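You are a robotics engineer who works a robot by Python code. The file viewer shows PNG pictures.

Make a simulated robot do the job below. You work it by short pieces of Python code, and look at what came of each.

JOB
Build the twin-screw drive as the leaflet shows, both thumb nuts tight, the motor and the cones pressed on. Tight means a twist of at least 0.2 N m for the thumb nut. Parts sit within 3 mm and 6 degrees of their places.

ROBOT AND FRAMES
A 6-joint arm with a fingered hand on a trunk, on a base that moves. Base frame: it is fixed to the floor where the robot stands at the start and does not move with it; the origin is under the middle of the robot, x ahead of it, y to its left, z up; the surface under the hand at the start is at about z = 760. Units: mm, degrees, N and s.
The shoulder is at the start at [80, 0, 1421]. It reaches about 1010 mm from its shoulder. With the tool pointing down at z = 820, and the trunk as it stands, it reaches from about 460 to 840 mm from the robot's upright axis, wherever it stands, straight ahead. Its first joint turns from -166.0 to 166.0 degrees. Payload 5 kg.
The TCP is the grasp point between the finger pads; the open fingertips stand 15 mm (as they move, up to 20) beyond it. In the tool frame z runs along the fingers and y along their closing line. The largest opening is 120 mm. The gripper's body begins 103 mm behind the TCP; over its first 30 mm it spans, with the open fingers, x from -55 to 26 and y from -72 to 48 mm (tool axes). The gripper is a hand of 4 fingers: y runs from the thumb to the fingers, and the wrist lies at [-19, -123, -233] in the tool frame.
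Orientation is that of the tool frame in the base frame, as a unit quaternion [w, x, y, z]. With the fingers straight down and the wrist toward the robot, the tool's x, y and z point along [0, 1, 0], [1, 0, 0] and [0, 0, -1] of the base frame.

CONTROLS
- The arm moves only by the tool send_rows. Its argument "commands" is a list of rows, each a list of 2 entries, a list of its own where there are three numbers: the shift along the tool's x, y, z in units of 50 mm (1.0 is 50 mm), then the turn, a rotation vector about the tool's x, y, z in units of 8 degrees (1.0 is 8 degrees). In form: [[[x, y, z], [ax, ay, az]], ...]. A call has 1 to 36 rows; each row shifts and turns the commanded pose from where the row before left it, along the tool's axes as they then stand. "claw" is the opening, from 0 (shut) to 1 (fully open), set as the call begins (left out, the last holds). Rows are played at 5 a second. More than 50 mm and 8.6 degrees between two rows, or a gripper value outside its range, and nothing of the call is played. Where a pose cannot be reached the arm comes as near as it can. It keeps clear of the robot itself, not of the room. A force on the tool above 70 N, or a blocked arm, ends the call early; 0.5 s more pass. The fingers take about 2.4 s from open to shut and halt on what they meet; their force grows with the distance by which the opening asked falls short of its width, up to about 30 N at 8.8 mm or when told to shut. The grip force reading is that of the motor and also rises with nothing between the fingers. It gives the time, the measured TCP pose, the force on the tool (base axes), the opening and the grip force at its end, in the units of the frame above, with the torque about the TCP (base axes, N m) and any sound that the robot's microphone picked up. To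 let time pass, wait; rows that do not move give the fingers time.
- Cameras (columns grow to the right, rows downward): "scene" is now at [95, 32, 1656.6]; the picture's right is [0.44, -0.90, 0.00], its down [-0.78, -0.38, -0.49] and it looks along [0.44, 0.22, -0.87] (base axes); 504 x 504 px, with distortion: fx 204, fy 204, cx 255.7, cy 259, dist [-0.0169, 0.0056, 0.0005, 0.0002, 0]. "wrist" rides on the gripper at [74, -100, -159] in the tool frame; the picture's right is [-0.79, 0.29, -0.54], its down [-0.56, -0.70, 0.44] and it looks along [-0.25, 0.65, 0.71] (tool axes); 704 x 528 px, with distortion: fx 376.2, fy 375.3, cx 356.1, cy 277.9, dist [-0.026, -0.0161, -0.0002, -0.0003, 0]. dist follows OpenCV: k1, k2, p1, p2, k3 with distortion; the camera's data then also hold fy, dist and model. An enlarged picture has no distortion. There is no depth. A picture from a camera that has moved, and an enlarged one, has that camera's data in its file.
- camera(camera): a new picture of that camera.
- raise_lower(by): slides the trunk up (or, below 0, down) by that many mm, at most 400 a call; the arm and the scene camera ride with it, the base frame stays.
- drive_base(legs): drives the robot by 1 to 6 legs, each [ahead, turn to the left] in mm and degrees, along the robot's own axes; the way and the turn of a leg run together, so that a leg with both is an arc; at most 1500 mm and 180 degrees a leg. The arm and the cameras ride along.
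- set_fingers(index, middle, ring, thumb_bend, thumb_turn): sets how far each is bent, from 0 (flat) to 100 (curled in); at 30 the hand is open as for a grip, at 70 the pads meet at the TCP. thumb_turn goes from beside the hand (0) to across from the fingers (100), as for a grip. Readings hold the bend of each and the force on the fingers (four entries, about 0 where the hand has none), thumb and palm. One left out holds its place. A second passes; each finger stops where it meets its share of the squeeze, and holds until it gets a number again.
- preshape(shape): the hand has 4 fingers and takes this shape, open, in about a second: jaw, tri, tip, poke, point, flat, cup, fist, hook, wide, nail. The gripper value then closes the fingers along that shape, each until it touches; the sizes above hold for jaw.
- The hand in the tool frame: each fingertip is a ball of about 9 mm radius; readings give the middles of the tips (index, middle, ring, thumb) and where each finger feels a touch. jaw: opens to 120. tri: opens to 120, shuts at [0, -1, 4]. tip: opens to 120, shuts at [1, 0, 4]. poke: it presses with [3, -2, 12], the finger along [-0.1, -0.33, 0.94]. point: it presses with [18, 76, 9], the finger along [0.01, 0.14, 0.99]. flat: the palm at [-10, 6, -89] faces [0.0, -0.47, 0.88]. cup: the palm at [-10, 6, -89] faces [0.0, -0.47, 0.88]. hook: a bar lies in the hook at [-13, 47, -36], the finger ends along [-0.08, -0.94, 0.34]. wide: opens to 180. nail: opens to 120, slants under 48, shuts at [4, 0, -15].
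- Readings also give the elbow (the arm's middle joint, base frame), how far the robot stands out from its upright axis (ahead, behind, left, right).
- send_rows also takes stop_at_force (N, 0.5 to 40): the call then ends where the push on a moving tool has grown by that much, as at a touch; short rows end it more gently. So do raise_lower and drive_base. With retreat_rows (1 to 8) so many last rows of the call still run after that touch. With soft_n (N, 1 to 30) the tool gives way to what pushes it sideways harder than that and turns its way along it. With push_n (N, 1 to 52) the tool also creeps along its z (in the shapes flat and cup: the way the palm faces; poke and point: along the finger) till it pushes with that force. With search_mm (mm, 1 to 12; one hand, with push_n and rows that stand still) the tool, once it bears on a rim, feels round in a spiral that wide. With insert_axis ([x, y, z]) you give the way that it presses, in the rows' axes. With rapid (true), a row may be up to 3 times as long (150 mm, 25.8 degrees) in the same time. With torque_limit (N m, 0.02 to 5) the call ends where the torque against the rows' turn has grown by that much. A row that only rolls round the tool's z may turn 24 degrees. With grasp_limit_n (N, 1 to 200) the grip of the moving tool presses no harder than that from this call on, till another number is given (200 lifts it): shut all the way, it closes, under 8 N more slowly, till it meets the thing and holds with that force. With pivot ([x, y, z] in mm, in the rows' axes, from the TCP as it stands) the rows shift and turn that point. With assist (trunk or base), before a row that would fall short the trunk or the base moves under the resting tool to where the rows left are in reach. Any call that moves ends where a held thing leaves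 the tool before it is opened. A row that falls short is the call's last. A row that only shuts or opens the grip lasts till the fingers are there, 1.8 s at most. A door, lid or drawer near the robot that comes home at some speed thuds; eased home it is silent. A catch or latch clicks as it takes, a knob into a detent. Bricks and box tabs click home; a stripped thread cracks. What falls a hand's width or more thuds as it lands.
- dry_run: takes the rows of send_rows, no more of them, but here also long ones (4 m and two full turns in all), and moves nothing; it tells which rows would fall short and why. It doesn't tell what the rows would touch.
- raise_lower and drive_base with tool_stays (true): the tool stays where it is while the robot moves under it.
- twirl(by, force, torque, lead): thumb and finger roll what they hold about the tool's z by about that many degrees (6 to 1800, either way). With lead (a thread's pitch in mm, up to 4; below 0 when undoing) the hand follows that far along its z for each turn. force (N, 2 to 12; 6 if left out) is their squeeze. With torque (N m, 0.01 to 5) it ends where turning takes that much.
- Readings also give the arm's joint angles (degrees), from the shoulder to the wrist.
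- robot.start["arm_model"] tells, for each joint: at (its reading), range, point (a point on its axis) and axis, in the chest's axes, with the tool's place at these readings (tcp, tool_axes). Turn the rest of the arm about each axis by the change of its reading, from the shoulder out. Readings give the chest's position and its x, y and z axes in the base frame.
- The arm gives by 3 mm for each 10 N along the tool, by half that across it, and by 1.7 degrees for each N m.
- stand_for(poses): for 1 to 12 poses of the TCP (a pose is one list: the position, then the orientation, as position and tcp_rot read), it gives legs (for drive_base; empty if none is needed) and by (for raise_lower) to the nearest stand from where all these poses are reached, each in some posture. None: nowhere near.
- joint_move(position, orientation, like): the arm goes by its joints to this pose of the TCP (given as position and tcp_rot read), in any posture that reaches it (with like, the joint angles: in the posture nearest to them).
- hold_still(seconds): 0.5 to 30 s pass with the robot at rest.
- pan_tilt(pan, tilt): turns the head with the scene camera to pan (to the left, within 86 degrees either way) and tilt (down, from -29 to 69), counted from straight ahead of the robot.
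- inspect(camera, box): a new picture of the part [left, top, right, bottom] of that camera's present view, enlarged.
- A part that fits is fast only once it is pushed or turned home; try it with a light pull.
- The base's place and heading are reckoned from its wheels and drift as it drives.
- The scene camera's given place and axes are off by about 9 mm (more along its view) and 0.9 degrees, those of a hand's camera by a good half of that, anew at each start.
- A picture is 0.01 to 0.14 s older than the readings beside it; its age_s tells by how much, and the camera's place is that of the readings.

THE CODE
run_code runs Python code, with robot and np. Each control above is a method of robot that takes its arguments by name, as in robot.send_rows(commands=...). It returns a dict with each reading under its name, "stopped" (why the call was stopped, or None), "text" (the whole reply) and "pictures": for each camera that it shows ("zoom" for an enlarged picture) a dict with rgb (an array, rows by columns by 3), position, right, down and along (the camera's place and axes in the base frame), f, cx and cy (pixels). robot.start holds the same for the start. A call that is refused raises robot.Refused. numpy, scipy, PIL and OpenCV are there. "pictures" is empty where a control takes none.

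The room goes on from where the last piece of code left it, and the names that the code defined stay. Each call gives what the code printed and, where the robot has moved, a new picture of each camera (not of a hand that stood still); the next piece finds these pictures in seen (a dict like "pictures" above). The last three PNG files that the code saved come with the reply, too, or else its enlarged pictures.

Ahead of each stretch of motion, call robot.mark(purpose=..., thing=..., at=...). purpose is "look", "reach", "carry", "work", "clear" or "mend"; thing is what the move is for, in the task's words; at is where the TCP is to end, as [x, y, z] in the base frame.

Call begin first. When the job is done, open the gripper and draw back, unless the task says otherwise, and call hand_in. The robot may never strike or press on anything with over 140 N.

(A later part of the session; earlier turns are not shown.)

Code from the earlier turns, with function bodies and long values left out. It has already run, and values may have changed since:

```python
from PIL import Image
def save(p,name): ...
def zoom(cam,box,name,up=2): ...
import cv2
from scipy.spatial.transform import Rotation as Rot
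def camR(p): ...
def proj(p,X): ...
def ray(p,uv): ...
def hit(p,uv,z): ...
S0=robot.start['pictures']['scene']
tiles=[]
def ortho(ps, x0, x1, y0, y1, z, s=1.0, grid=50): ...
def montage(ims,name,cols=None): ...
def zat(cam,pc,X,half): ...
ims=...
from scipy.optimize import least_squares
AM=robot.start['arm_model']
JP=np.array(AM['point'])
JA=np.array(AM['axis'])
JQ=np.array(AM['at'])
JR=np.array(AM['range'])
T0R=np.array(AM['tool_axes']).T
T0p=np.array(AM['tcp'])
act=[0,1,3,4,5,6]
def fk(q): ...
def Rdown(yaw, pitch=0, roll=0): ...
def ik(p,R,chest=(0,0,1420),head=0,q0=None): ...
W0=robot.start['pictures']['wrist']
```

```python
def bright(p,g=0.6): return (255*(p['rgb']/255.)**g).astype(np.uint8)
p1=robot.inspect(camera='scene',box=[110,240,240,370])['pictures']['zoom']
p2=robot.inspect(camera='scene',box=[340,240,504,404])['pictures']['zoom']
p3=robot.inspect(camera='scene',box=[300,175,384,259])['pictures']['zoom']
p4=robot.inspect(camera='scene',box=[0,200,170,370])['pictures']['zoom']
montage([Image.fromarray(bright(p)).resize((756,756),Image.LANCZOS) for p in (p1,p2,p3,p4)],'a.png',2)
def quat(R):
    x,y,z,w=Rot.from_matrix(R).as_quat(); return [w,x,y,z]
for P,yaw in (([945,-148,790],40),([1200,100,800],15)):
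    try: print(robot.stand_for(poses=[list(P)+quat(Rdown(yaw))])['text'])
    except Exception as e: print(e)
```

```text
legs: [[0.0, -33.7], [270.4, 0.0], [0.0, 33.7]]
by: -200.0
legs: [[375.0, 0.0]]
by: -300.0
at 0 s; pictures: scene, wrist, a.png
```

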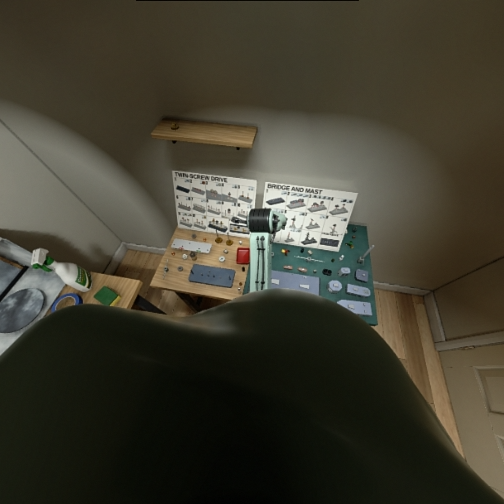

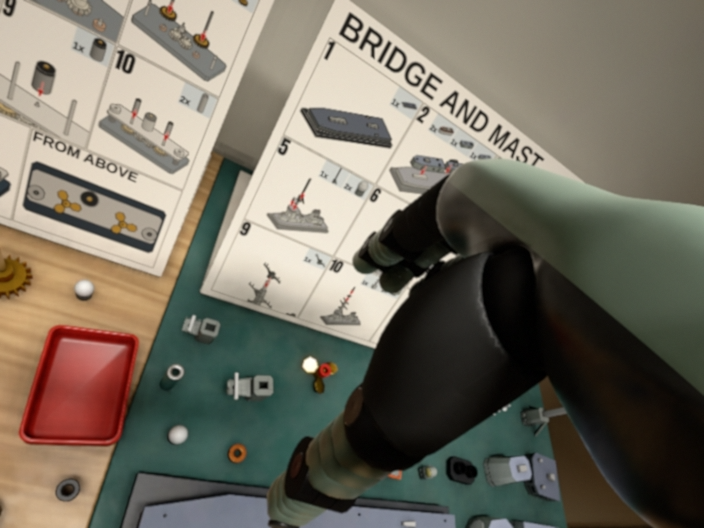

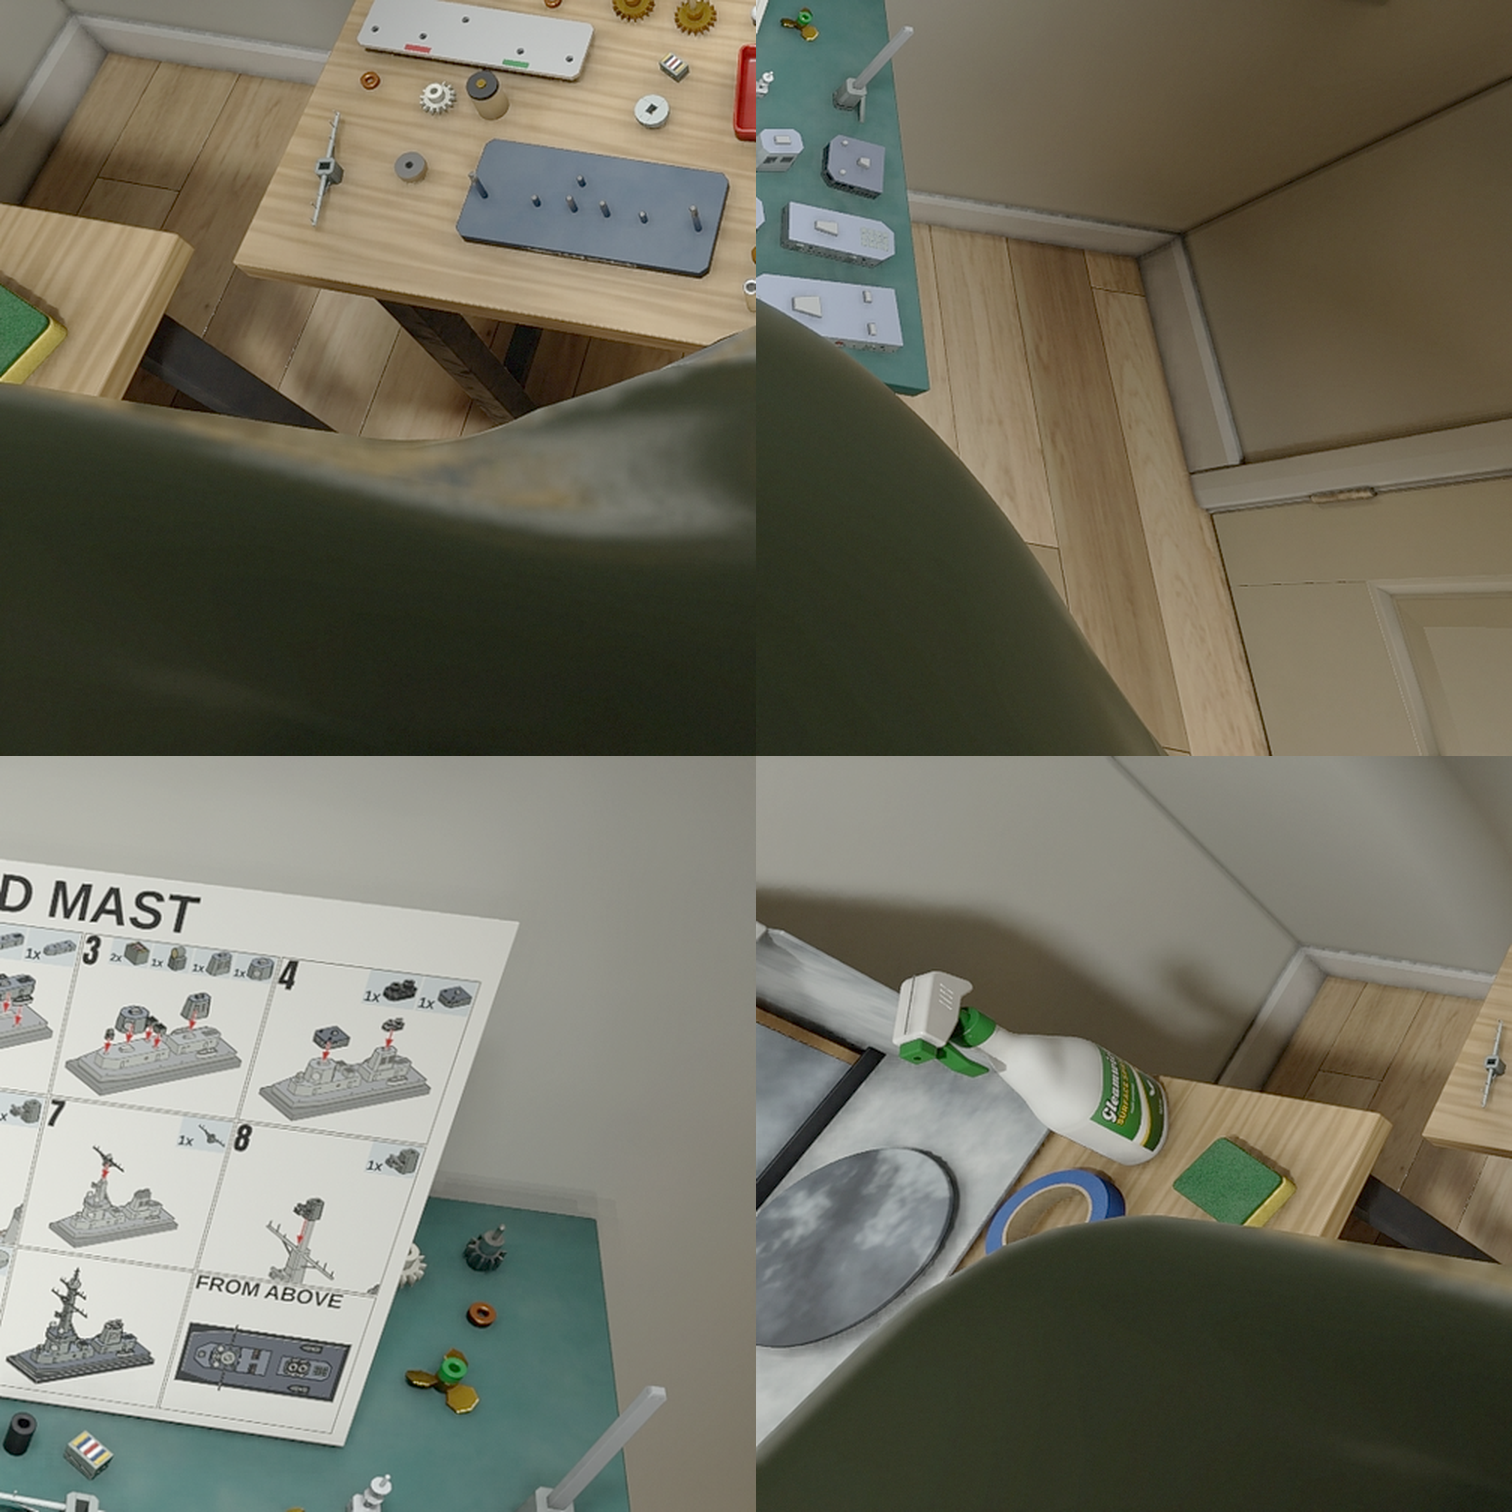

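```python
s=504/756
a=hit(p1,(235*s,267*s),760); b=hit(p2,((930-756)*s,390*s),760)
TH=np.degrees(np.arctan2(b[0]-a[0],-(b[1]-a[1]))); print('edge',a,b,TH)
def room(P):
    c,s_=np.cos(np.radians(TH)),np.sin(np.radians(TH)); P=np.asarray(P,float); return np.array([P[0]*c+P[1]*s_,-P[0]*s_+P[1]*c,*P[2:]])
def unroom(P):
    c,s_=np.cos(np.radians(TH)),np.sin(np.radians(TH)); P=np.asarray(P,float); return np.array([P[0]*c-P[1]*s_,P[0]*s_+P[1]*c,*P[2:]])
print('front corners',room(a),room(b))
for uv in ((505,365),(527,372),(517,326),(538,330)): print('bar',room(hit(p1,np.array(uv)*s,30)))
for z in (700,500,300,100,0):
    print(z,[room(hit(p1,np.array(uv)*s,z)) for uv in ((378,300),(455,312),(500,420),(535,408))])
print('wall corner',room(hit(p2,((1140-756)*s,258*s),0)),room(hit(p2,((1265-756)*s,745*s),0)),'left',room(hit(p1,(108*s,58*s),0)))
print('table back right',room(hit(p3,(596*s,(1218-756)*s),760)))
c0=room(hit(p3,(343*s,(1446-756)*s),760)); print('leaflet BR',c0)
for z in (950,1000,1020,1040,1060): print(' top',room(hit(p3,(519*s,(922-756)*s),z)))
for nm,uv,z in (('pinion',(484,1255),765),('w4',(481,1313),766),('gear',(405,1268),768),('prop',(452,1367),780)): print(nm,room(hit(p3,(uv[0]*s,(uv[1]-756)*s),z)))
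print('side table corner',room(hit(p1,(193*s,248*s),760)),room(hit(p1,(193*s,248*s),900)))
```

```text
edge [197.03 638.22 760.  ] [ 489.18 -358.36  760.  ] 16.338377034492954
front corners [368.61 557.01 760.  ] [ 368.61 -481.5   760.  ]
bar [513.16 567.11  30.  ]
bar [508.76 533.3   30.  ]
bar [571.42 568.03  30.  ]
bar [570.85 536.4   30.  ]
700 [array([379.17, 460.33, 700.  ]), array([380.18, 391.65, 700.  ]), array([298.29, 324.85, 700.  ]), array([312.64, 299.7 , 700.  ])]
500 [array([437.5 , 555.74, 500.  ]), array([438.73, 472.71, 500.  ]), array([339.71, 391.94, 500.  ]), array([357.07, 361.52, 500.  ])]
300 [array([495.83, 651.15, 300.  ]), array([497.27, 553.76, 300.  ]), array([381.14, 459.02, 300.  ]), array([401.49, 423.35, 300.  ])]
100 [array([554.16, 746.56, 100.  ]), array([555.82, 634.81, 100.  ]), array([422.56, 526.11, 100.  ]), array([445.91, 485.18, 100.  ])]
0 [array([583.33, 794.27,   0.  ]), array([585.09, 675.34,   0.  ]), array([443.27, 559.65,   0.  ]), array([468.13, 516.09,   0.  ])]
wall corner [  911.   -1307.77    -0.  ] [  156.07 -1317.39     0.  ] left [ 909.35 1391.14   -0.  ]
table back right [ 910.81 -481.96  760.  ]
leaflet BR [ 713.8  -322.26  760.  ]
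 top [ 942.71 -356.38  950.  ]
 top [ 883.09 -330.88 1000.  ]
 top [ 859.24 -320.68 1020.  ]
 top [ 835.4  -310.48 1040.  ]
 top [ 811.55 -300.28 1060.  ]
pinion [ 864.99 -408.99  765.  ]
w4 [ 819.27 -404.03  766.  ]
gear [ 844.06 -359.65  768.  ]
prop [ 765.74 -378.66  780.  ]
side table corner [378.4  598.15 760.  ] [334.96 505.37 900.  ]
at 0 s; pictures: none, as the robot has not moved
```

```python
LOG=[]
def brief(r,keys=('time','position','ft_force','moment','grip_width','finger_force','finger forces','fingertips','joint angles','robot x, y, heading','stands out')):
    print('stopped:',r.get('stopped'),'|',' '.join(f"{k}={r[k]}" for k in keys if k in r))
def grab_tiles(cam,boxes):
    return [robot.inspect(camera=cam,box=b)['pictures']['zoom'] for b in boxes]
def wrist_tiles():
    B=[[l,t,l+176,t+132] for t in (0,132,264,396) for l in (0,176,352)]
    return grab_tiles('wrist',B)
WT0=wrist_tiles()
print(WT0[0]['rgb'].shape,WT0[0]['f'])
robot.mark(purpose='reach',thing='first washer (on the green mat)',at=[556,182,765])
r=robot.drive_base(legs=[[130,0]],tool_stays=True); print(r['text'])
```

```text
(525, 704, 3) 1237.1
time: 3.4
position: [561.4, 199.1, 980.9]
tcp_rot: [0.0, 0.706, 0.708, 0.0]
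ft_force: [0.0, -0.3, -0.6]
moment: [0.0, 0.03, 0.02]
grip_width: 119.7
finger_force: 0.0
shape: jaw
bend: [30.0, 30.0, 30.0, 30.0, 97.0]
finger forces: [0.0, 0.1, 0.0, 0.0, 0.0, 0.0]
fingertips: [[8.1, 68.3, 3.3], [-13.7, 68.5, 5.5], [-35.6, 69.3, 0.2], [-0.1, -68.8, 2.4]]
joint angles: [-37.9, -3.5, 0.0, 136.2, -22.1, -101.1, 27.4]
elbow: [218.1, 11.4, 1010.0]
trunk travel left (down, up): [-700.0, 140.0]
robot x, y, heading: [132.4, 2.3, -0.0]
stands out: [524.0, 296.0, 338.0, 338.0]
chest position: [129.8, 1.3, 1421.1]
chest axes: [[1.0, 0.0013, -0.0002], [-0.0013, 1.0, -0.0001], [0.0002, 0.0001, 1.0]]
head pan, tilt: [26.2, 60.6]
at 3 s; pictures: scene, wrist, 042_zoom.png, 043_zoom.png, 044_zoom.png
```

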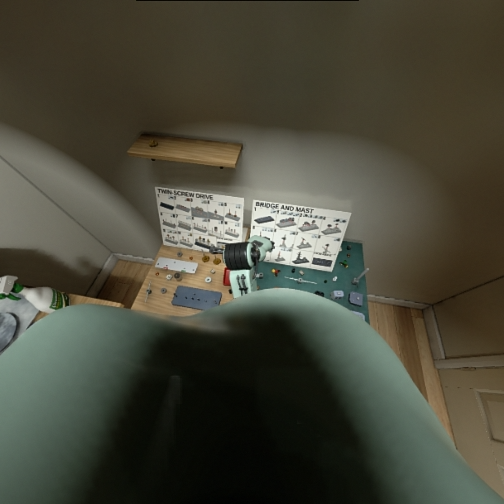

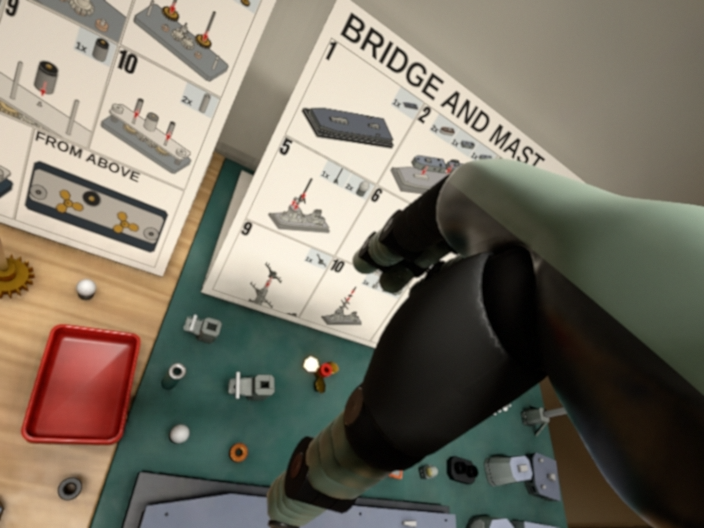

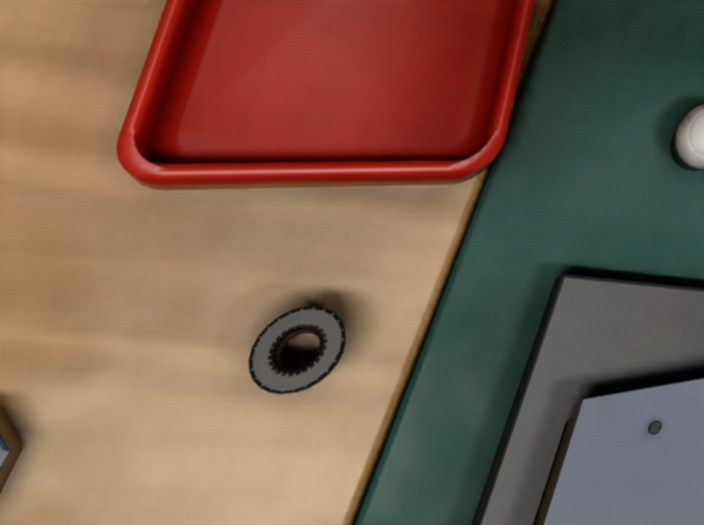

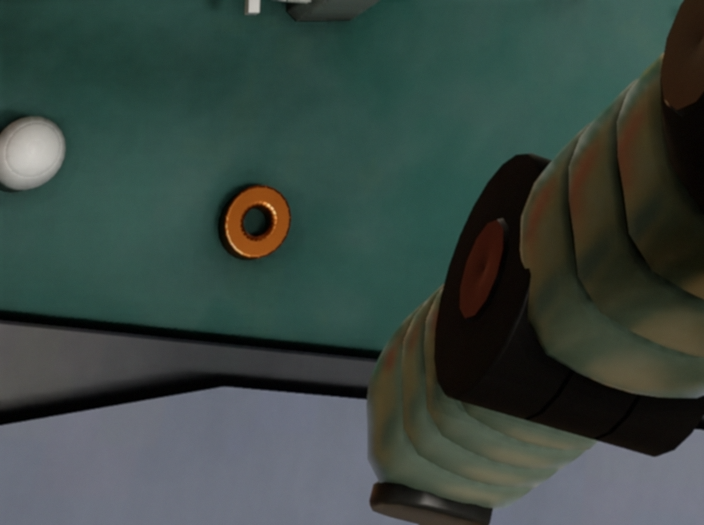

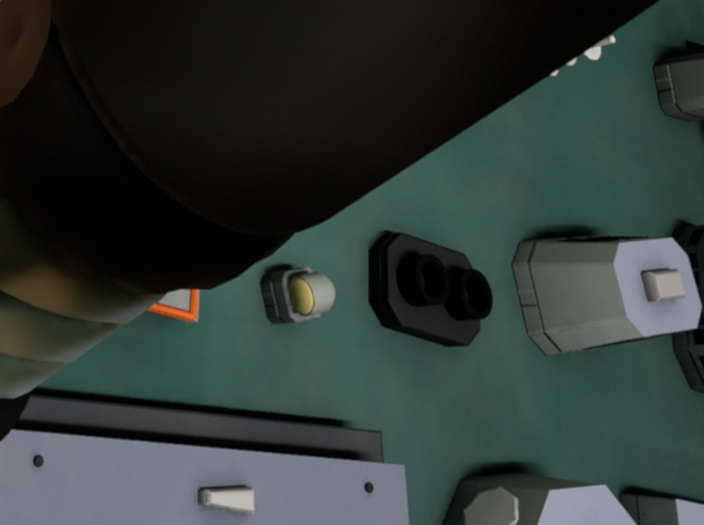

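```python
def Rq(q): return Rot.from_quat([q[1],q[2],q[3],q[0]]).as_matrix()
def camintool(r,p):
    R=Rq(r['tcp_rot']); return R.T@(p['position']-np.array(r['position'])), R.T@camR(p)
print(camintool(robot.start,W0))
print(r['pictures'].keys())
W1=seen['wrist']; S1=seen['scene']
print(camintool(r,W1)); print({a:b for a,b in W1.items() if a!='rgb'}); print({a:b for a,b in S1.items() if a!='rgb'})
r2=robot.camera(camera='wrist'); print(r2['text'], r2.keys()); print({a:b for a,b in r2['pictures']['wrist'].items() if a!='rgb'})
WT1=wrist_tiles()
ST1=grab_tiles('scene',[[l,t,l+56,t+56] for t in (225,268) for l in (135,180,225,270,315)])
print(ST1[0]['f'])
Image.fromarray(ortho(ST1,200,1000,-350,800,760,1.4)).save('a.png')
```

```text
(array([  71.7, -100.9, -158.6]), array([[-0.79, -0.56, -0.25],
       [ 0.29, -0.7 ,  0.65],
       [-0.54,  0.44,  0.71]]))
dict_keys([])
(array([  72.99, -101.49, -157.4 ]), array([[-0.79, -0.56, -0.25],
       [ 0.29, -0.7 ,  0.65],
       [-0.54,  0.44,  0.71]]))
{'position': array([ 459.7,  271.8, 1138.3]), 'right': array([ 0.29, -0.79,  0.54]), 'down': array([-0.7 , -0.56, -0.44]), 'along': array([ 0.65, -0.25, -0.71]), 'f': 376.2, 'cx': 356.1, 'cy': 277.9, 'fy': 375.3, 'dist': array([-0.03, -0.02, -0.  , -0.  ,  0.  ]), 'model': 'radial', 'age_s': 0.044}
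{'position': array([ 224.4,   33.4, 1656.6]), 'right': array([ 0.44, -0.9 , -0.  ]), 'down': array([-0.78, -0.39, -0.49]), 'along': array([ 0.44,  0.22, -0.87]), 'f': 204.0, 'cx': 255.7, 'cy': 259.0, 'fy': 204.0, 'dist': array([-0.02,  0.01,  0.  ,  0.  ,  0.  ]), 'model': 'radial', 'age_s': 0.032}
taken dict_keys(['stopped', 'text', 'taken', 'pictures'])
{'position': array([ 459.7,  271.8, 1138.3]), 'right': array([ 0.29, -0.79,  0.54]), 'down': array([-0.7 , -0.56, -0.44]), 'along': array([ 0.65, -0.25, -0.71]), 'f': 376.2, 'cx': 356.1, 'cy': 277.9, 'fy': 375.3, 'dist': array([-0.03, -0.02, -0.  , -0.  ,  0.  ]), 'model': 'radial', 'age_s': 0.044}
1814.4
at 3 s; pictures: a.png
```

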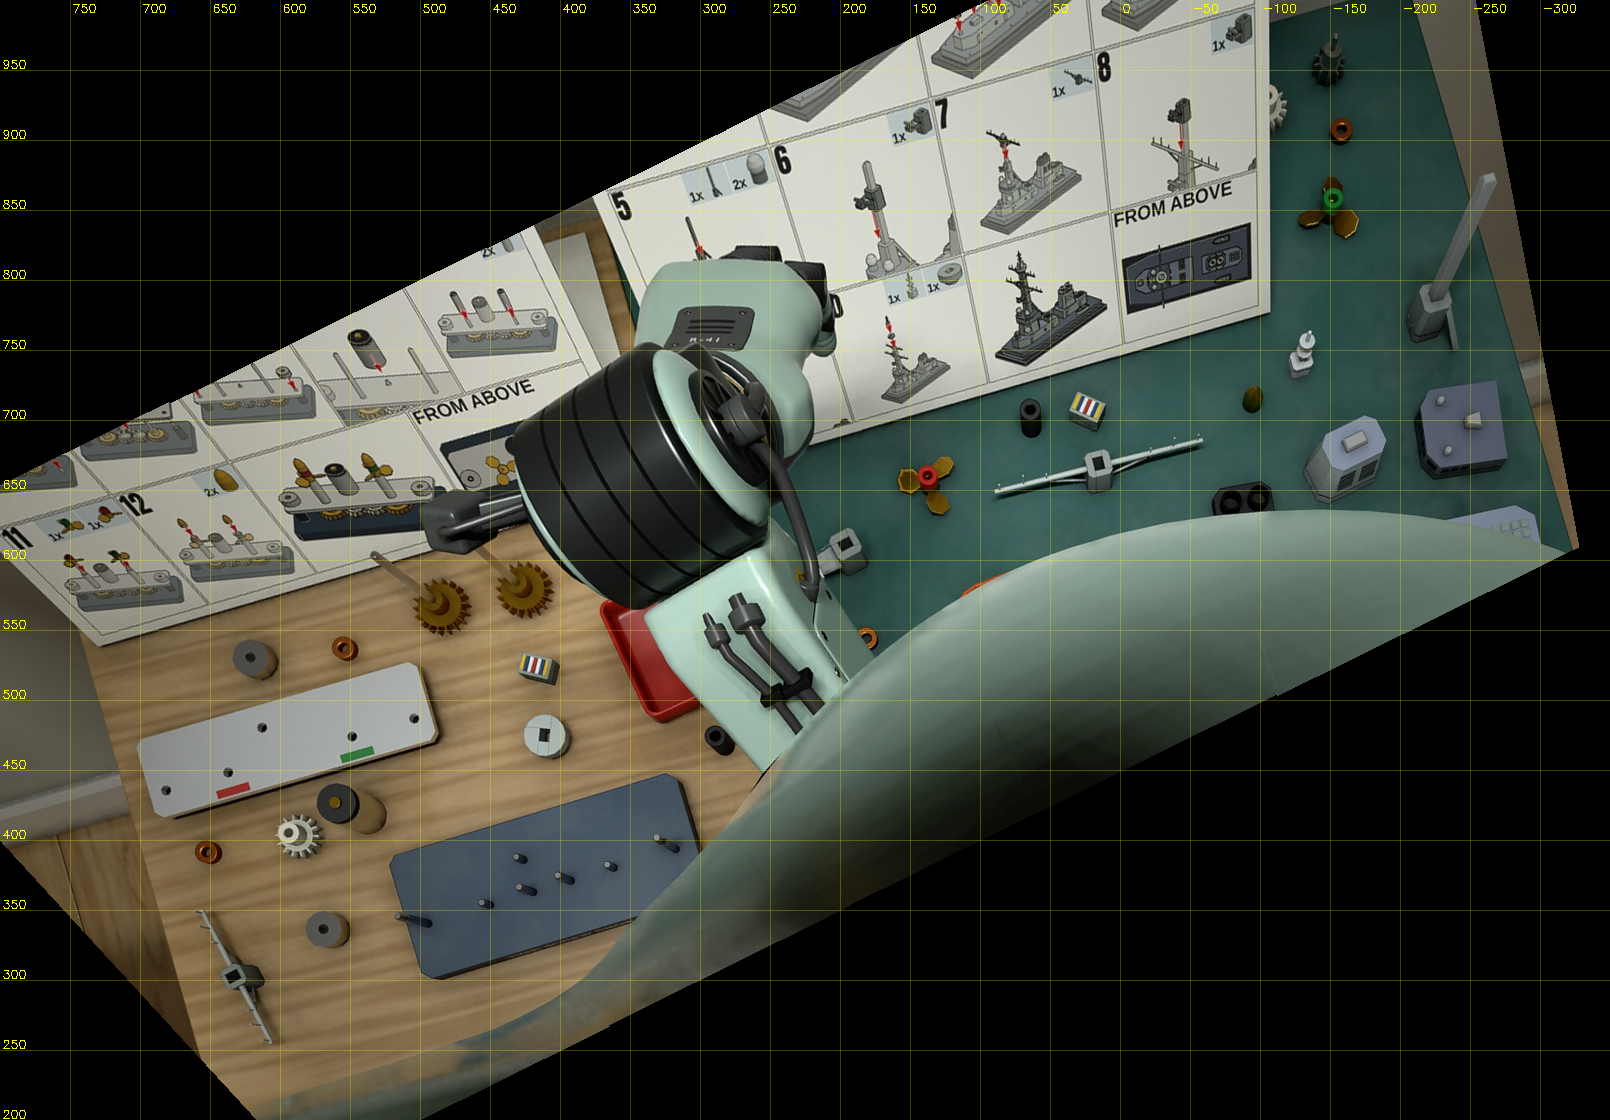

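```python
r=robot.preshape(shape='nail'); brief(r)
r=robot.raise_lower(by=-120); print(r['text'])
W2=robot.camera(camera='wrist')['pictures']['wrist']; print(camintool(r,W2))
WT2=wrist_tiles(); R2=r
save(W2,'a.png')
```

```text
stopped: None | time=4.3 position=[560.9, 199.0, 981.1] ft_force=[-0.5, -0.5, 0.5] moment=[0.01, 0.03, -0.01] grip_width=120.1 finger_force=0.0 finger forces=[0.1, 0.0, 0.0, 0.1, 0.1, 0.0] fingertips=[[0.1, 68.8, 3.0], [-11.8, -4.5, -52.3], [-33.0, -7.5, -63.2], [-0.6, -70.0, 1.6]] joint angles=[-37.9, -3.5, 0.0, 136.2, -22.1, -101.1, 27.4] robot x, y, heading=[132.3, 2.3, -0.0] stands out=[512.0, 296.0, 338.0, 338.0]
time: 6.4
position: [561.2, 199.4, 862.2]
tcp_rot: [0.0, 0.706, 0.708, 0.0]
ft_force: [0.2, -0.8, 0.5]
moment: [-0.02, 0.02, -0.01]
grip_width: 114.9
finger_force: 0.1
shape: nail
bend: [30.0, 93.0, 95.0, 30.0, 97.0]
finger forces: [0.0, 0.0, 0.0, 0.0, 0.1, 0.0]
fingertips: [[0.2, 68.1, 3.3], [-11.7, -3.8, -56.0], [-32.8, -9.5, -64.4], [-0.6, -70.0, 1.6]]
joint angles: [-37.9, -3.4, 0.0, 136.2, -22.1, -101.1, 27.4]
elbow: [218.8, 9.4, 892.3]
trunk travel left (down, up): [-580.0, 260.0]
robot x, y, heading: [132.3, 2.3, -0.0]
stands out: [512.0, 296.0, 338.0, 338.0]
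chest position: [127.4, 1.3, 1302.1]
chest axes: [[1.0, 0.0014, 0.0002], [-0.0014, 1.0, 0.0], [-0.0002, 0.0, 1.0]]
head pan, tilt: [26.2, 60.6]
(array([  72.99, -101.59, -157.4 ]), array([[-0.79, -0.56, -0.25],
       [ 0.29, -0.7 ,  0.65],
       [-0.54,  0.44,  0.71]]))
at 6 s; pictures: scene, wrist, a.png
```

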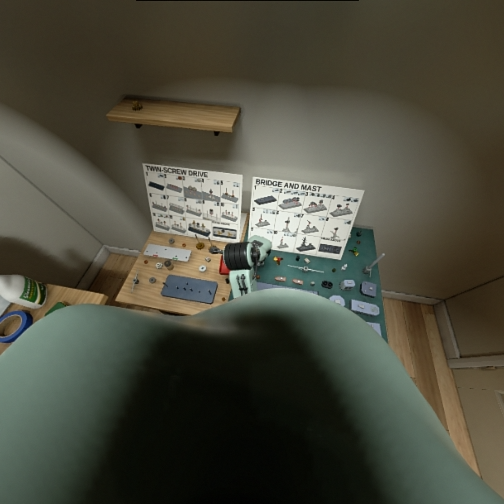

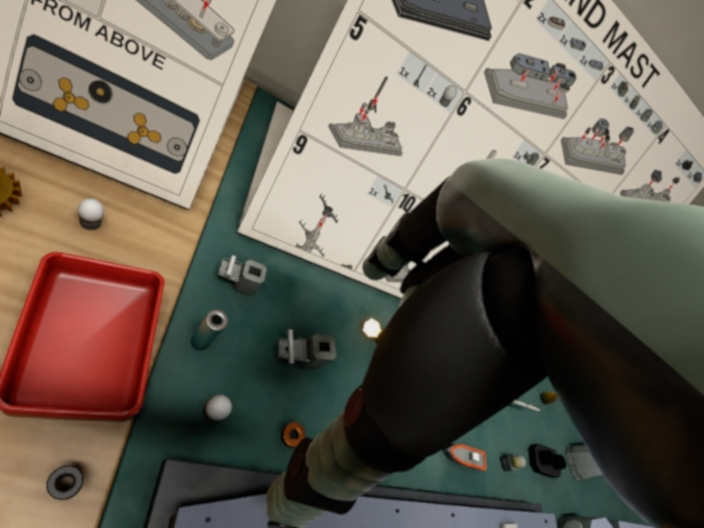

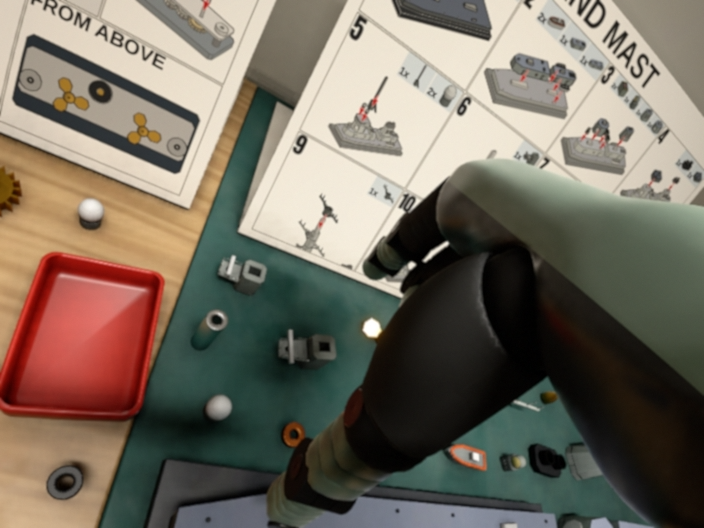

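```python
sift=cv2.SIFT_create(nfeatures=3000,contrastThreshold=0.015)
def feats(tiles):
    xy=[];ds=[]
    for t in tiles:
        g=cv2.cvtColor(t['rgb'],cv2.COLOR_RGB2GRAY); g=cv2.GaussianBlur(g,(0,0),0.7)
        k,d=sift.detectAndCompute(g,None)
        if d is None: continue
        P=np.array([a.pt for a in k]); xy.append((P-[t['cx'],t['cy']])/t['f']); ds.append(d)
    ds=np.vstack(ds); ds=np.sqrt(ds/ds.sum(1,keepdims=True))
    return np.vstack(xy),ds.astype(np.float32)
def tri2(o1,d1,o2,d2):
    b=o2-o1; a11=(d1*d1).sum(-1); a12=(d1*d2).sum(-1); a22=(d2*d2).sum(-1)
    b1=(d1*b).sum(-1); b2=(d2*b).sum(-1); det=a11*a22-a12**2
    s=(b1*a22-b2*a12)/det; t=(b1*a12-b2*a11)/det
    P1=o1+d1*s[...,None]; P2=o2+d2*t[...,None]
    return (P1+P2)/2,np.linalg.norm(P1-P2,axis=-1)
def match(F1,F2,ratio=0.8):
    m=cv2.BFMatcher().knnMatch(F1[1],F2[1],k=2)
    g=np.array([(a.queryIdx,a.trainIdx) for a,b in m if a.distance<ratio*b.distance]); return g
F0,F1,F2=feats(WT0),feats(WT1),feats(WT2)
def h(xy): return np.c_[xy,np.ones(len(xy))]
for Fa,Wa in ((F0,W0),(F1,W1)):
    g=match(Fa,F2); xa,xb=Fa[0][g[:,0]],F2[0][g[:,1]]
    P,e=tri2(Wa['position'],h(xa)@camR(Wa).T,W2['position'],h(xb)@camR(W2).T)
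    ok=(e<4)&(P[:,2]>700)&(P[:,2]<1050)&(np.linalg.norm(xa-xb,axis=1)>0.02)
    xa,xb=xa[ok],xb[ok]; print(len(g),ok.sum())
    def res(v,ret=False):
        dR=Rot.from_rotvec(np.radians(v[:3])).as_matrix(); dR2=Rot.from_rotvec(np.radians(v[3:])).as_matrix()
        Ra=camR(Wa)@dR; Rb=camR(W2)@dR@dR2; t=W2['position']-Wa['position']; t=t/np.linalg.norm(t)
        da=h(xa)@Ra.T; db=h(xb)@Rb.T
        if ret: return tri2(Wa['position'],da,W2['position'],db)
        n=np.cross(t,da); n/=np.linalg.norm(n,axis=1,keepdims=True)
        return np.r_[(n*db).sum(1)*1237,v[:3]/1.0,v[3:]/0.05]
    s_=least_squares(res,np.zeros(6),loss='soft_l1',f_scale=0.5); print(s_.x,np.median(abs(s_.fun)))
    P,e=res(s_.x,True); m=(P[:,2]<800)&(e<.5); print(np.histogram(P[m,2],bins=np.arange(740,800,2)))
```

```text
1476 973
[ 0.17 -0.67  0.58 -0.02  0.06  0.04] 0.19844963855254888
(array([ 0,  0,  0,  1,  1,  0,  0,  0,  0,  9, 18,  3, 10,  2,  8, 11, 15, 19, 12,  6, 19,  5, 14, 12, 12,  9,  4,  6,  8]), array([740, 742, 744, 746, 748, 750, 752, 754, 756, 758, 760, 762, 764, 766, 768, 770, 772, 774, 776, 778, 780, 782, 784, 786, 788, 790, 792, 794, 796, 798]))
1510 967
[-0.06  0.01 -0.06  0.1   0.03  0.03] 0.20715974083128996
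(array([ 0,  0,  1,  0,  1,  1,  0,  0,  2,  9, 16,  3,  2,  1,  7, 11, 14, 18, 15, 11,  9, 15,  6,  9, 13, 10, 12, 10, 10]), array([740, 742, 744, 746, 748, 750, 752, 754, 756, 758, 760, 762, 764, 766, 768, 770, 772, 774, 776, 778, 780, 782, 784, 786, 788, 790, 792, 794, 796, 798]))
at 6 s; pictures: none, as the robot has not moved
```

```python
from scipy.interpolate import CubicSpline, PchipInterpolator
from scipy.spatial.transform import Slerp
ST={'r':r}
def cur():
    r=ST['r']; return np.array(r['position'],float),Rq(r['tcp_rot'])
def rows_from(poses):
    rows=[]
    for (p0,R0),(p1,R1) in zip(poses[:-1],poses[1:]):
        rows.append([(R0.T@(p1-p0)/50).round(5).tolist(),(np.degrees(Rot.from_matrix(R0.T@R1).as_rotvec())/8).round(5).tolist()])
    return rows
def plan(wps,start=None,vmax=40,wmax=7,nmin=2,blend=40,ease=True):
    # wps: list of (p,R or None); corners are rounded by 'blend' mm
    p0,R0=start or cur()
    Ps=[np.array(p0,float)]+[np.array(w[0],float) for w in wps]; Rs=[R0]
    for w in wps: Rs.append(Rs[-1] if w[1] is None else w[1])
    L=[max(np.linalg.norm(Ps[i+1]-Ps[i]),np.degrees(Rot.from_matrix(Rs[i].T@Rs[i+1]).magnitude())*vmax/wmax,1e-3) for i in range(len(Ps)-1)]
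    S=np.r_[0,np.cumsum(L)]; sl=Slerp(S,Rot.from_matrix(np.array(Rs))); Ps=np.array(Ps)
    lin=lambda s:np.array([np.interp(s,S,Ps[:,k]) for k in range(3)])
    def pos(s):
        for i in range(1,len(S)-1):
            b=min(blend,L[i-1]/2,L[i]/2)
            if abs(s-S[i])<b:
                u=(s-S[i]+b)/(2*b); return (1-u)**2*lin(S[i]-b)+2*u*(1-u)*Ps[i]+u*u*lin(S[i]+b)
        return lin(s)
    n=max(nmin,1)
    while True:
        k=np.arange(n); w=np.minimum(1,np.minimum((k+1)/2.5,(n-k)/3.0)) if ease else np.ones(n)
        st=w/w.sum()*S[-1]
        if st.max()<=vmax+1e-6: break
        n+=1
    ss=np.clip(np.r_[0,np.cumsum(st)],0,S[-1])
    return [(pos(s),sl(s).as_matrix()) for s in ss]
def send(rows,quiet=False,**kw):
    r=robot.send_rows(commands=rows,**kw); ST['r']=r
    if not quiet: brief(r)
    return r
def move(wps,vmax=40,wmax=7,nmin=2,blend=40,ease=True,extra=0,**kw):
    rows=rows_from(plan(wps,None,vmax,wmax,nmin,blend,ease))+[[[0,0,0],[0,0,0]]]*extra
    assert len(rows)<=36,len(rows)
    return send(rows,**kw)
VIEWS=[]
def snap(name,tiles=True):
    w=robot.camera(camera='wrist')['pictures']['wrist']
    v={'name':name,'w':w,'r':{k:x for k,x in ST['r'].items() if k!='pictures'},'tiles':wrist_tiles() if tiles else []}
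    v['z']=robot.inspect(camera='wrist',box=[290,300,422,432-33])['pictures']['zoom']
    VIEWS.append(v); return v
VIEWS.append({'name':'v1','w':W1,'tiles':WT1}); VIEWS.append({'name':'v2','w':W2,'tiles':WT2,'r':R2})
wa=hit(W2,(293,434.5),766); print(wa)
r=move([([wa[0]-2,wa[1],800],Rdown(16))],nmin=9,claw=28/120)
v=snap('w1_above'); print(camintool(r,v['w']))
zoom('wrist',[250,260,470,470],'a.png',1.5)
```

```text
[538.79 182.02 766.  ]
stopped: None | time=8.6 position=[535.1, 181.6, 800.2] ft_force=[-1.4, 0.4, 0.8] moment=[0.02, 0.04, 0.01] grip_width=27.2 finger_force=0.0 finger forces=[0.0, 0.0, 0.0, 0.0, 0.1, 0.0] fingertips=[[3.6, 22.3, -15.4], [-11.7, -5.3, -56.1], [-33.6, -8.7, -65.8], [3.3, -24.1, -17.3]] joint angles=[-30.9, -14.6, 0.0, 134.4, -9.2, -83.7, 13.3] robot x, y, heading=[132.3, 2.3, -0.0] stands out=[478.0, 296.0, 338.0, 338.0]
(array([  73.88, -100.18, -155.94]), array([[-0.79, -0.56, -0.25],
       [ 0.29, -0.7 ,  0.65],
       [-0.54,  0.44,  0.71]]))
at 9 s; pictures: scene, wrist, a.png
```

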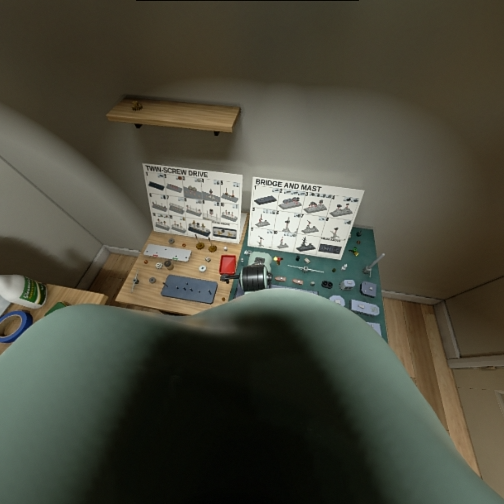

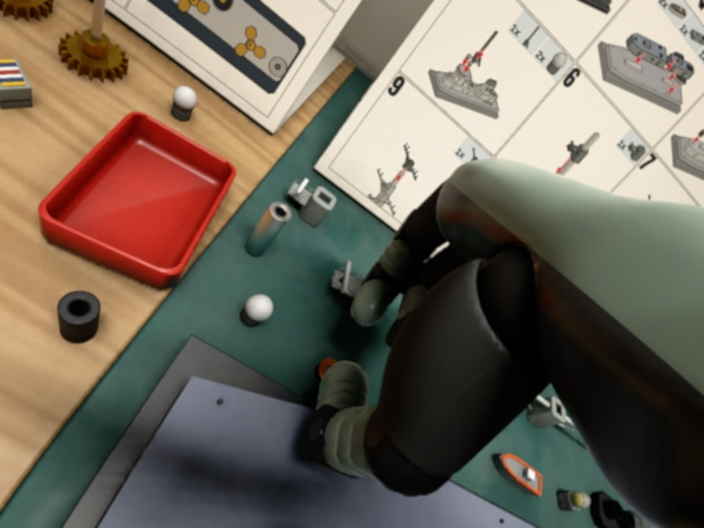

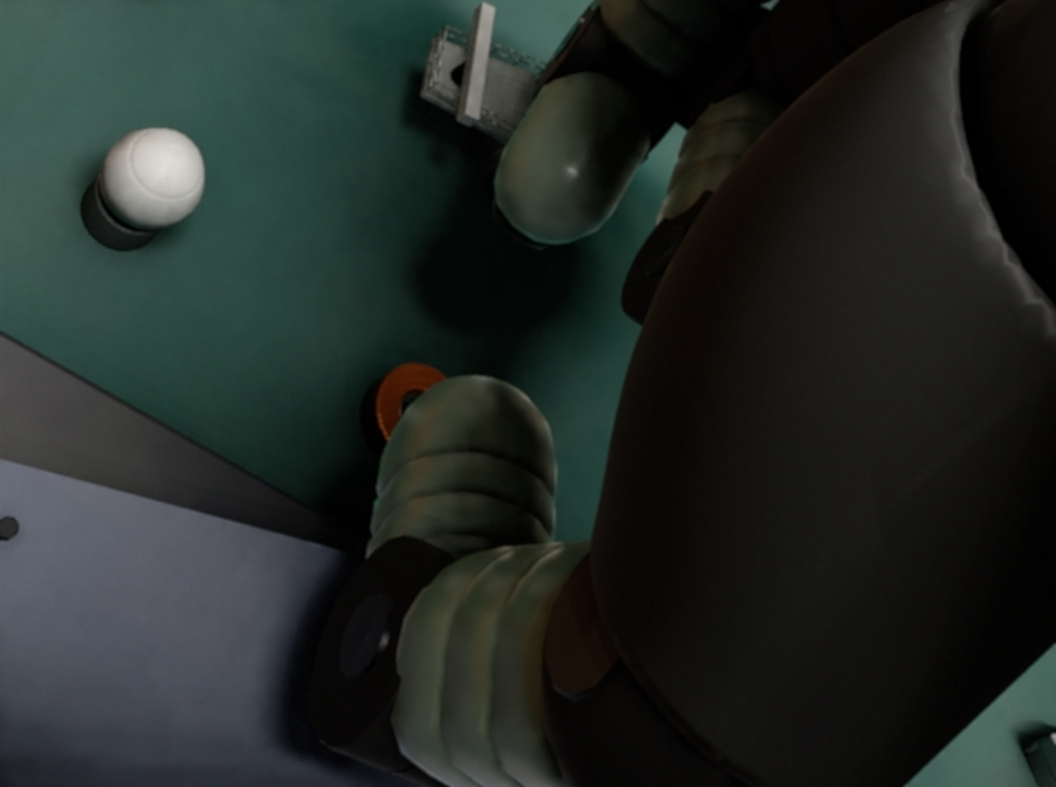

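```python
RCT0=np.mean([camintool(x['r'],x['w'])[1] for x in VIEWS if 'r' in x]+[camintool(robot.start,W0)[1]],0); u,_,vt=np.linalg.svd(RCT0); RCT0=u@vt
PCT0=np.array([74,-100,-159.])
def toolcam(p,P=None,R=None):
    q=dict(p); P=PCT0 if P is None else P; R=RCT0 if R is None else R
    q['position']=P; q['right'],q['down'],q['along']=R.T; return q
def circle3(c,rad,n=(0,0,1),N=48):
    n=np.array(n,float); n/=np.linalg.norm(n); a=np.cross(n,[1,0,0.1]); a/=np.linalg.norm(a); b=np.cross(n,a); t=np.linspace(0,2*np.pi,N+1)
    return np.array(c)+rad*(np.outer(np.cos(t),a)+np.outer(np.sin(t),b))
def draw(p,curves,up=2,g=0.7,dots=()):
    im=cv2.resize(bright(p,g),None,fx=up,fy=up,interpolation=cv2.INTER_CUBIC)
    for c,col in curves:
        uv=(proj(p,c)+0.5)*up-0.5; cv2.polylines(im,[np.round(uv*16).astype(np.int32)],False,col,1,cv2.LINE_AA,4)
    for c,col in dots:
        uv=(proj(p,c)+0.5)*up-0.5; cv2.drawMarker(im,tuple(int(round(a)) for a in uv),col,cv2.MARKER_CROSS,9,1)
    return im
z=robot.inspect(camera='wrist',box=[250,260,470,470])['pictures']['zoom']
zt=toolcam(z); ft=np.array(r['fingertips'])
cur_=[(circle3(ft[i],9,ft[i]-PCT0),(255,255,0)) for i in (0,1,3)]
Image.fromarray(draw(zt,cur_,2,0.55)).save('a.png')
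def hitplane(p,uv,k,val):
    d=ray(p,uv); o=np.asarray(p['position']); return o+d*(val-o[k])/d[k]
print('thumb IP',hitplane(zt,np.array([365,637])/1.5,0,12),'thumb MCP',hitplane(zt,np.array([575,645])/1.5,0,12))
print(z['f'],z['cx'],z['cy'],z['rgb'].shape)
print(hit(z,np.array([413,400])/1.5,766), hit(WT2[10],(0,0),766))
```

```text
thumb IP [ 12.   -47.91 -10.43] thumb MCP [ 12.   -55.47 -54.83]
927.3 342.0 44.3 (525, 704, 3)
[537.29 182.74 766.  ] [524.23 264.55 766.  ]
at 9 s; pictures: a.png
```

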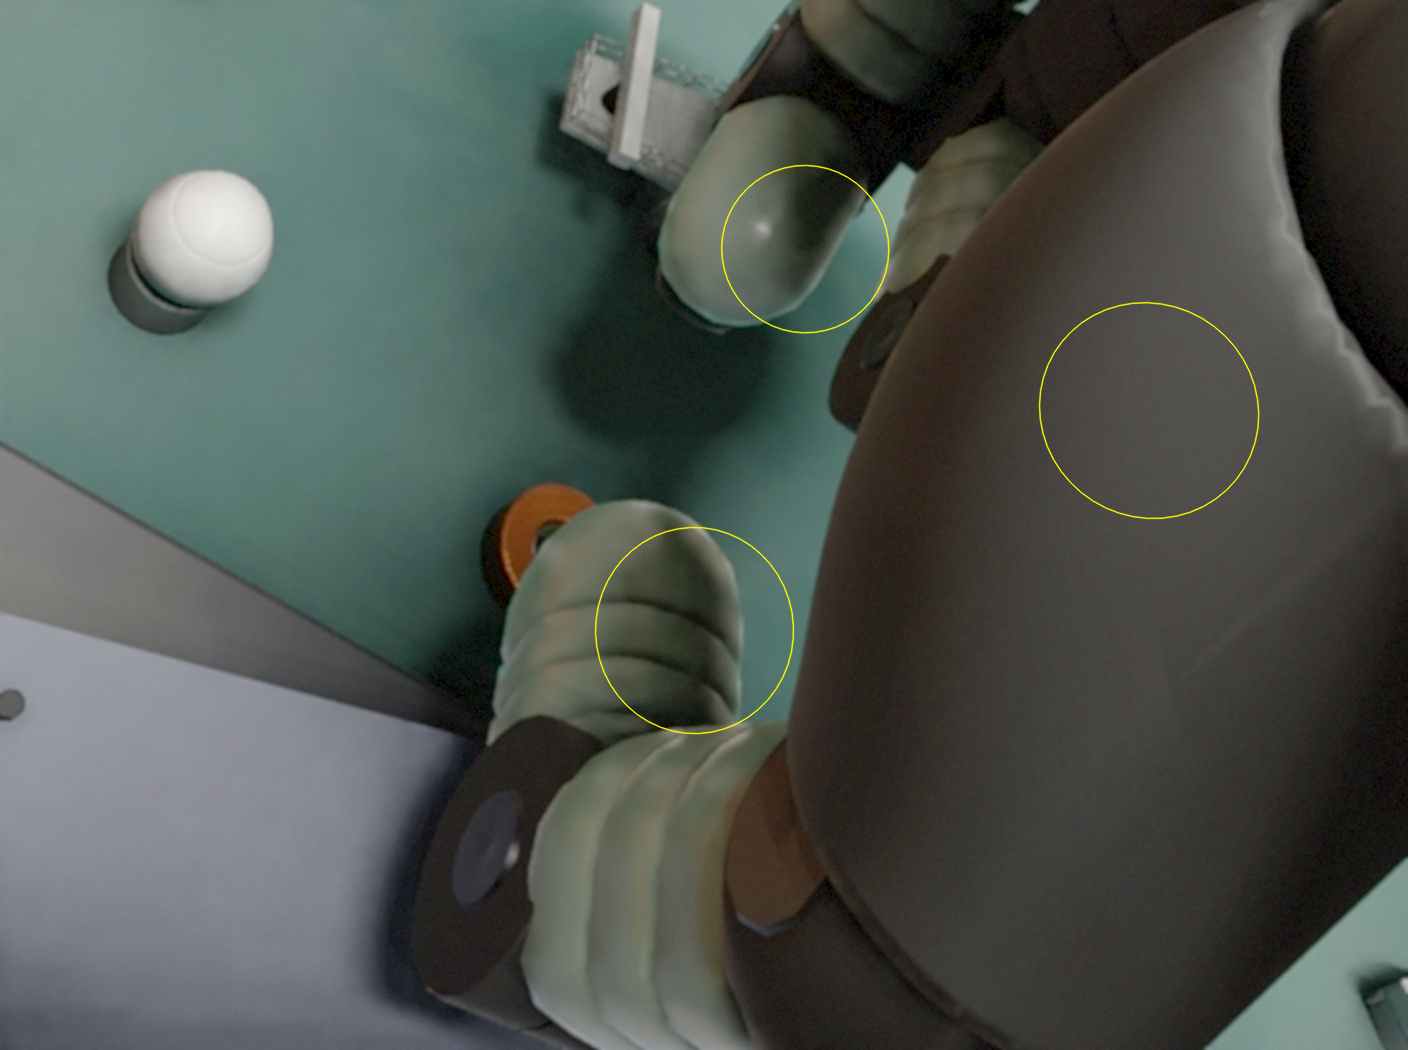

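```python
def virt(v,Xdir_uv,half_px,size=600,tiles=None):
    # virtual pinhole crop (same axes) about normalised point, from stored tiles
    x0,y0=Xdir_uv; f=size/2/half_px
    q={k:v['w'][k] for k in ('position','right','down','along')}; q.update(f=f,cx=size/2-x0*f,cy=size/2-y0*f)
    U,V=np.meshgrid(np.arange(size),np.arange(size)); x=(U-q['cx'])/f; y=(V-q['cy'])/f
    out=np.zeros((size,size,3),np.uint8)
    D=np.stack([x,y,np.ones_like(x)],-1)@camR(q).T+q['position']
    for t in [v['w']]+list(tiles or v['tiles']):
        uv=proj(t,D).astype(np.float32); hh,ww=t['rgb'].shape[:2]
        m=(uv[...,0]>1)&(uv[...,0]<ww-2)&(uv[...,1]>1)&(uv[...,1]<hh-2)
        im=cv2.remap(t['rgb'],uv[...,0],uv[...,1],cv2.INTER_CUBIC); out[m]=im[m]
    q['rgb']=out; return q
def nrm(X,P=None,R=None):
    c=(np.asarray(X)-(PCT0 if P is None else P))@(RCT0 if R is None else R); return c[...,:2]/c[...,2:]
VIEWS[0]['r']={'fingertips':[[8.1, 68.3, 3.3], [-13.7, 68.5, 5.5], [-35.6, 69.3, 0.2], [-0.1, -68.8, 2.4]],'position':[561.4, 199.1, 980.9],'tcp_rot':[0.0, 0.706, 0.708, 0.0]}
crops=[];ims=[]
for vi,fi in ((0,0),(0,3),(1,0),(1,3),(2,0),(2,3)):
    X=np.array(VIEWS[vi]['r']['fingertips'][fi]); q=virt(VIEWS[vi],nrm(X)+[-.03,0],0.13,500); crops.append((vi,fi,X,q))
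    im=draw(toolcam(q),[(circle3(X,9,X-PCT0),(255,255,0))],1,0.5)
    for k in range(0,500,50): cv2.line(im,(k,0),(k,6),(255,255,255)); cv2.line(im,(0,k),(6,k),(255,255,255))
    ims.append(im)
montage(ims,'a.png',3)
```

```text
at 9 s; pictures: a.png
```

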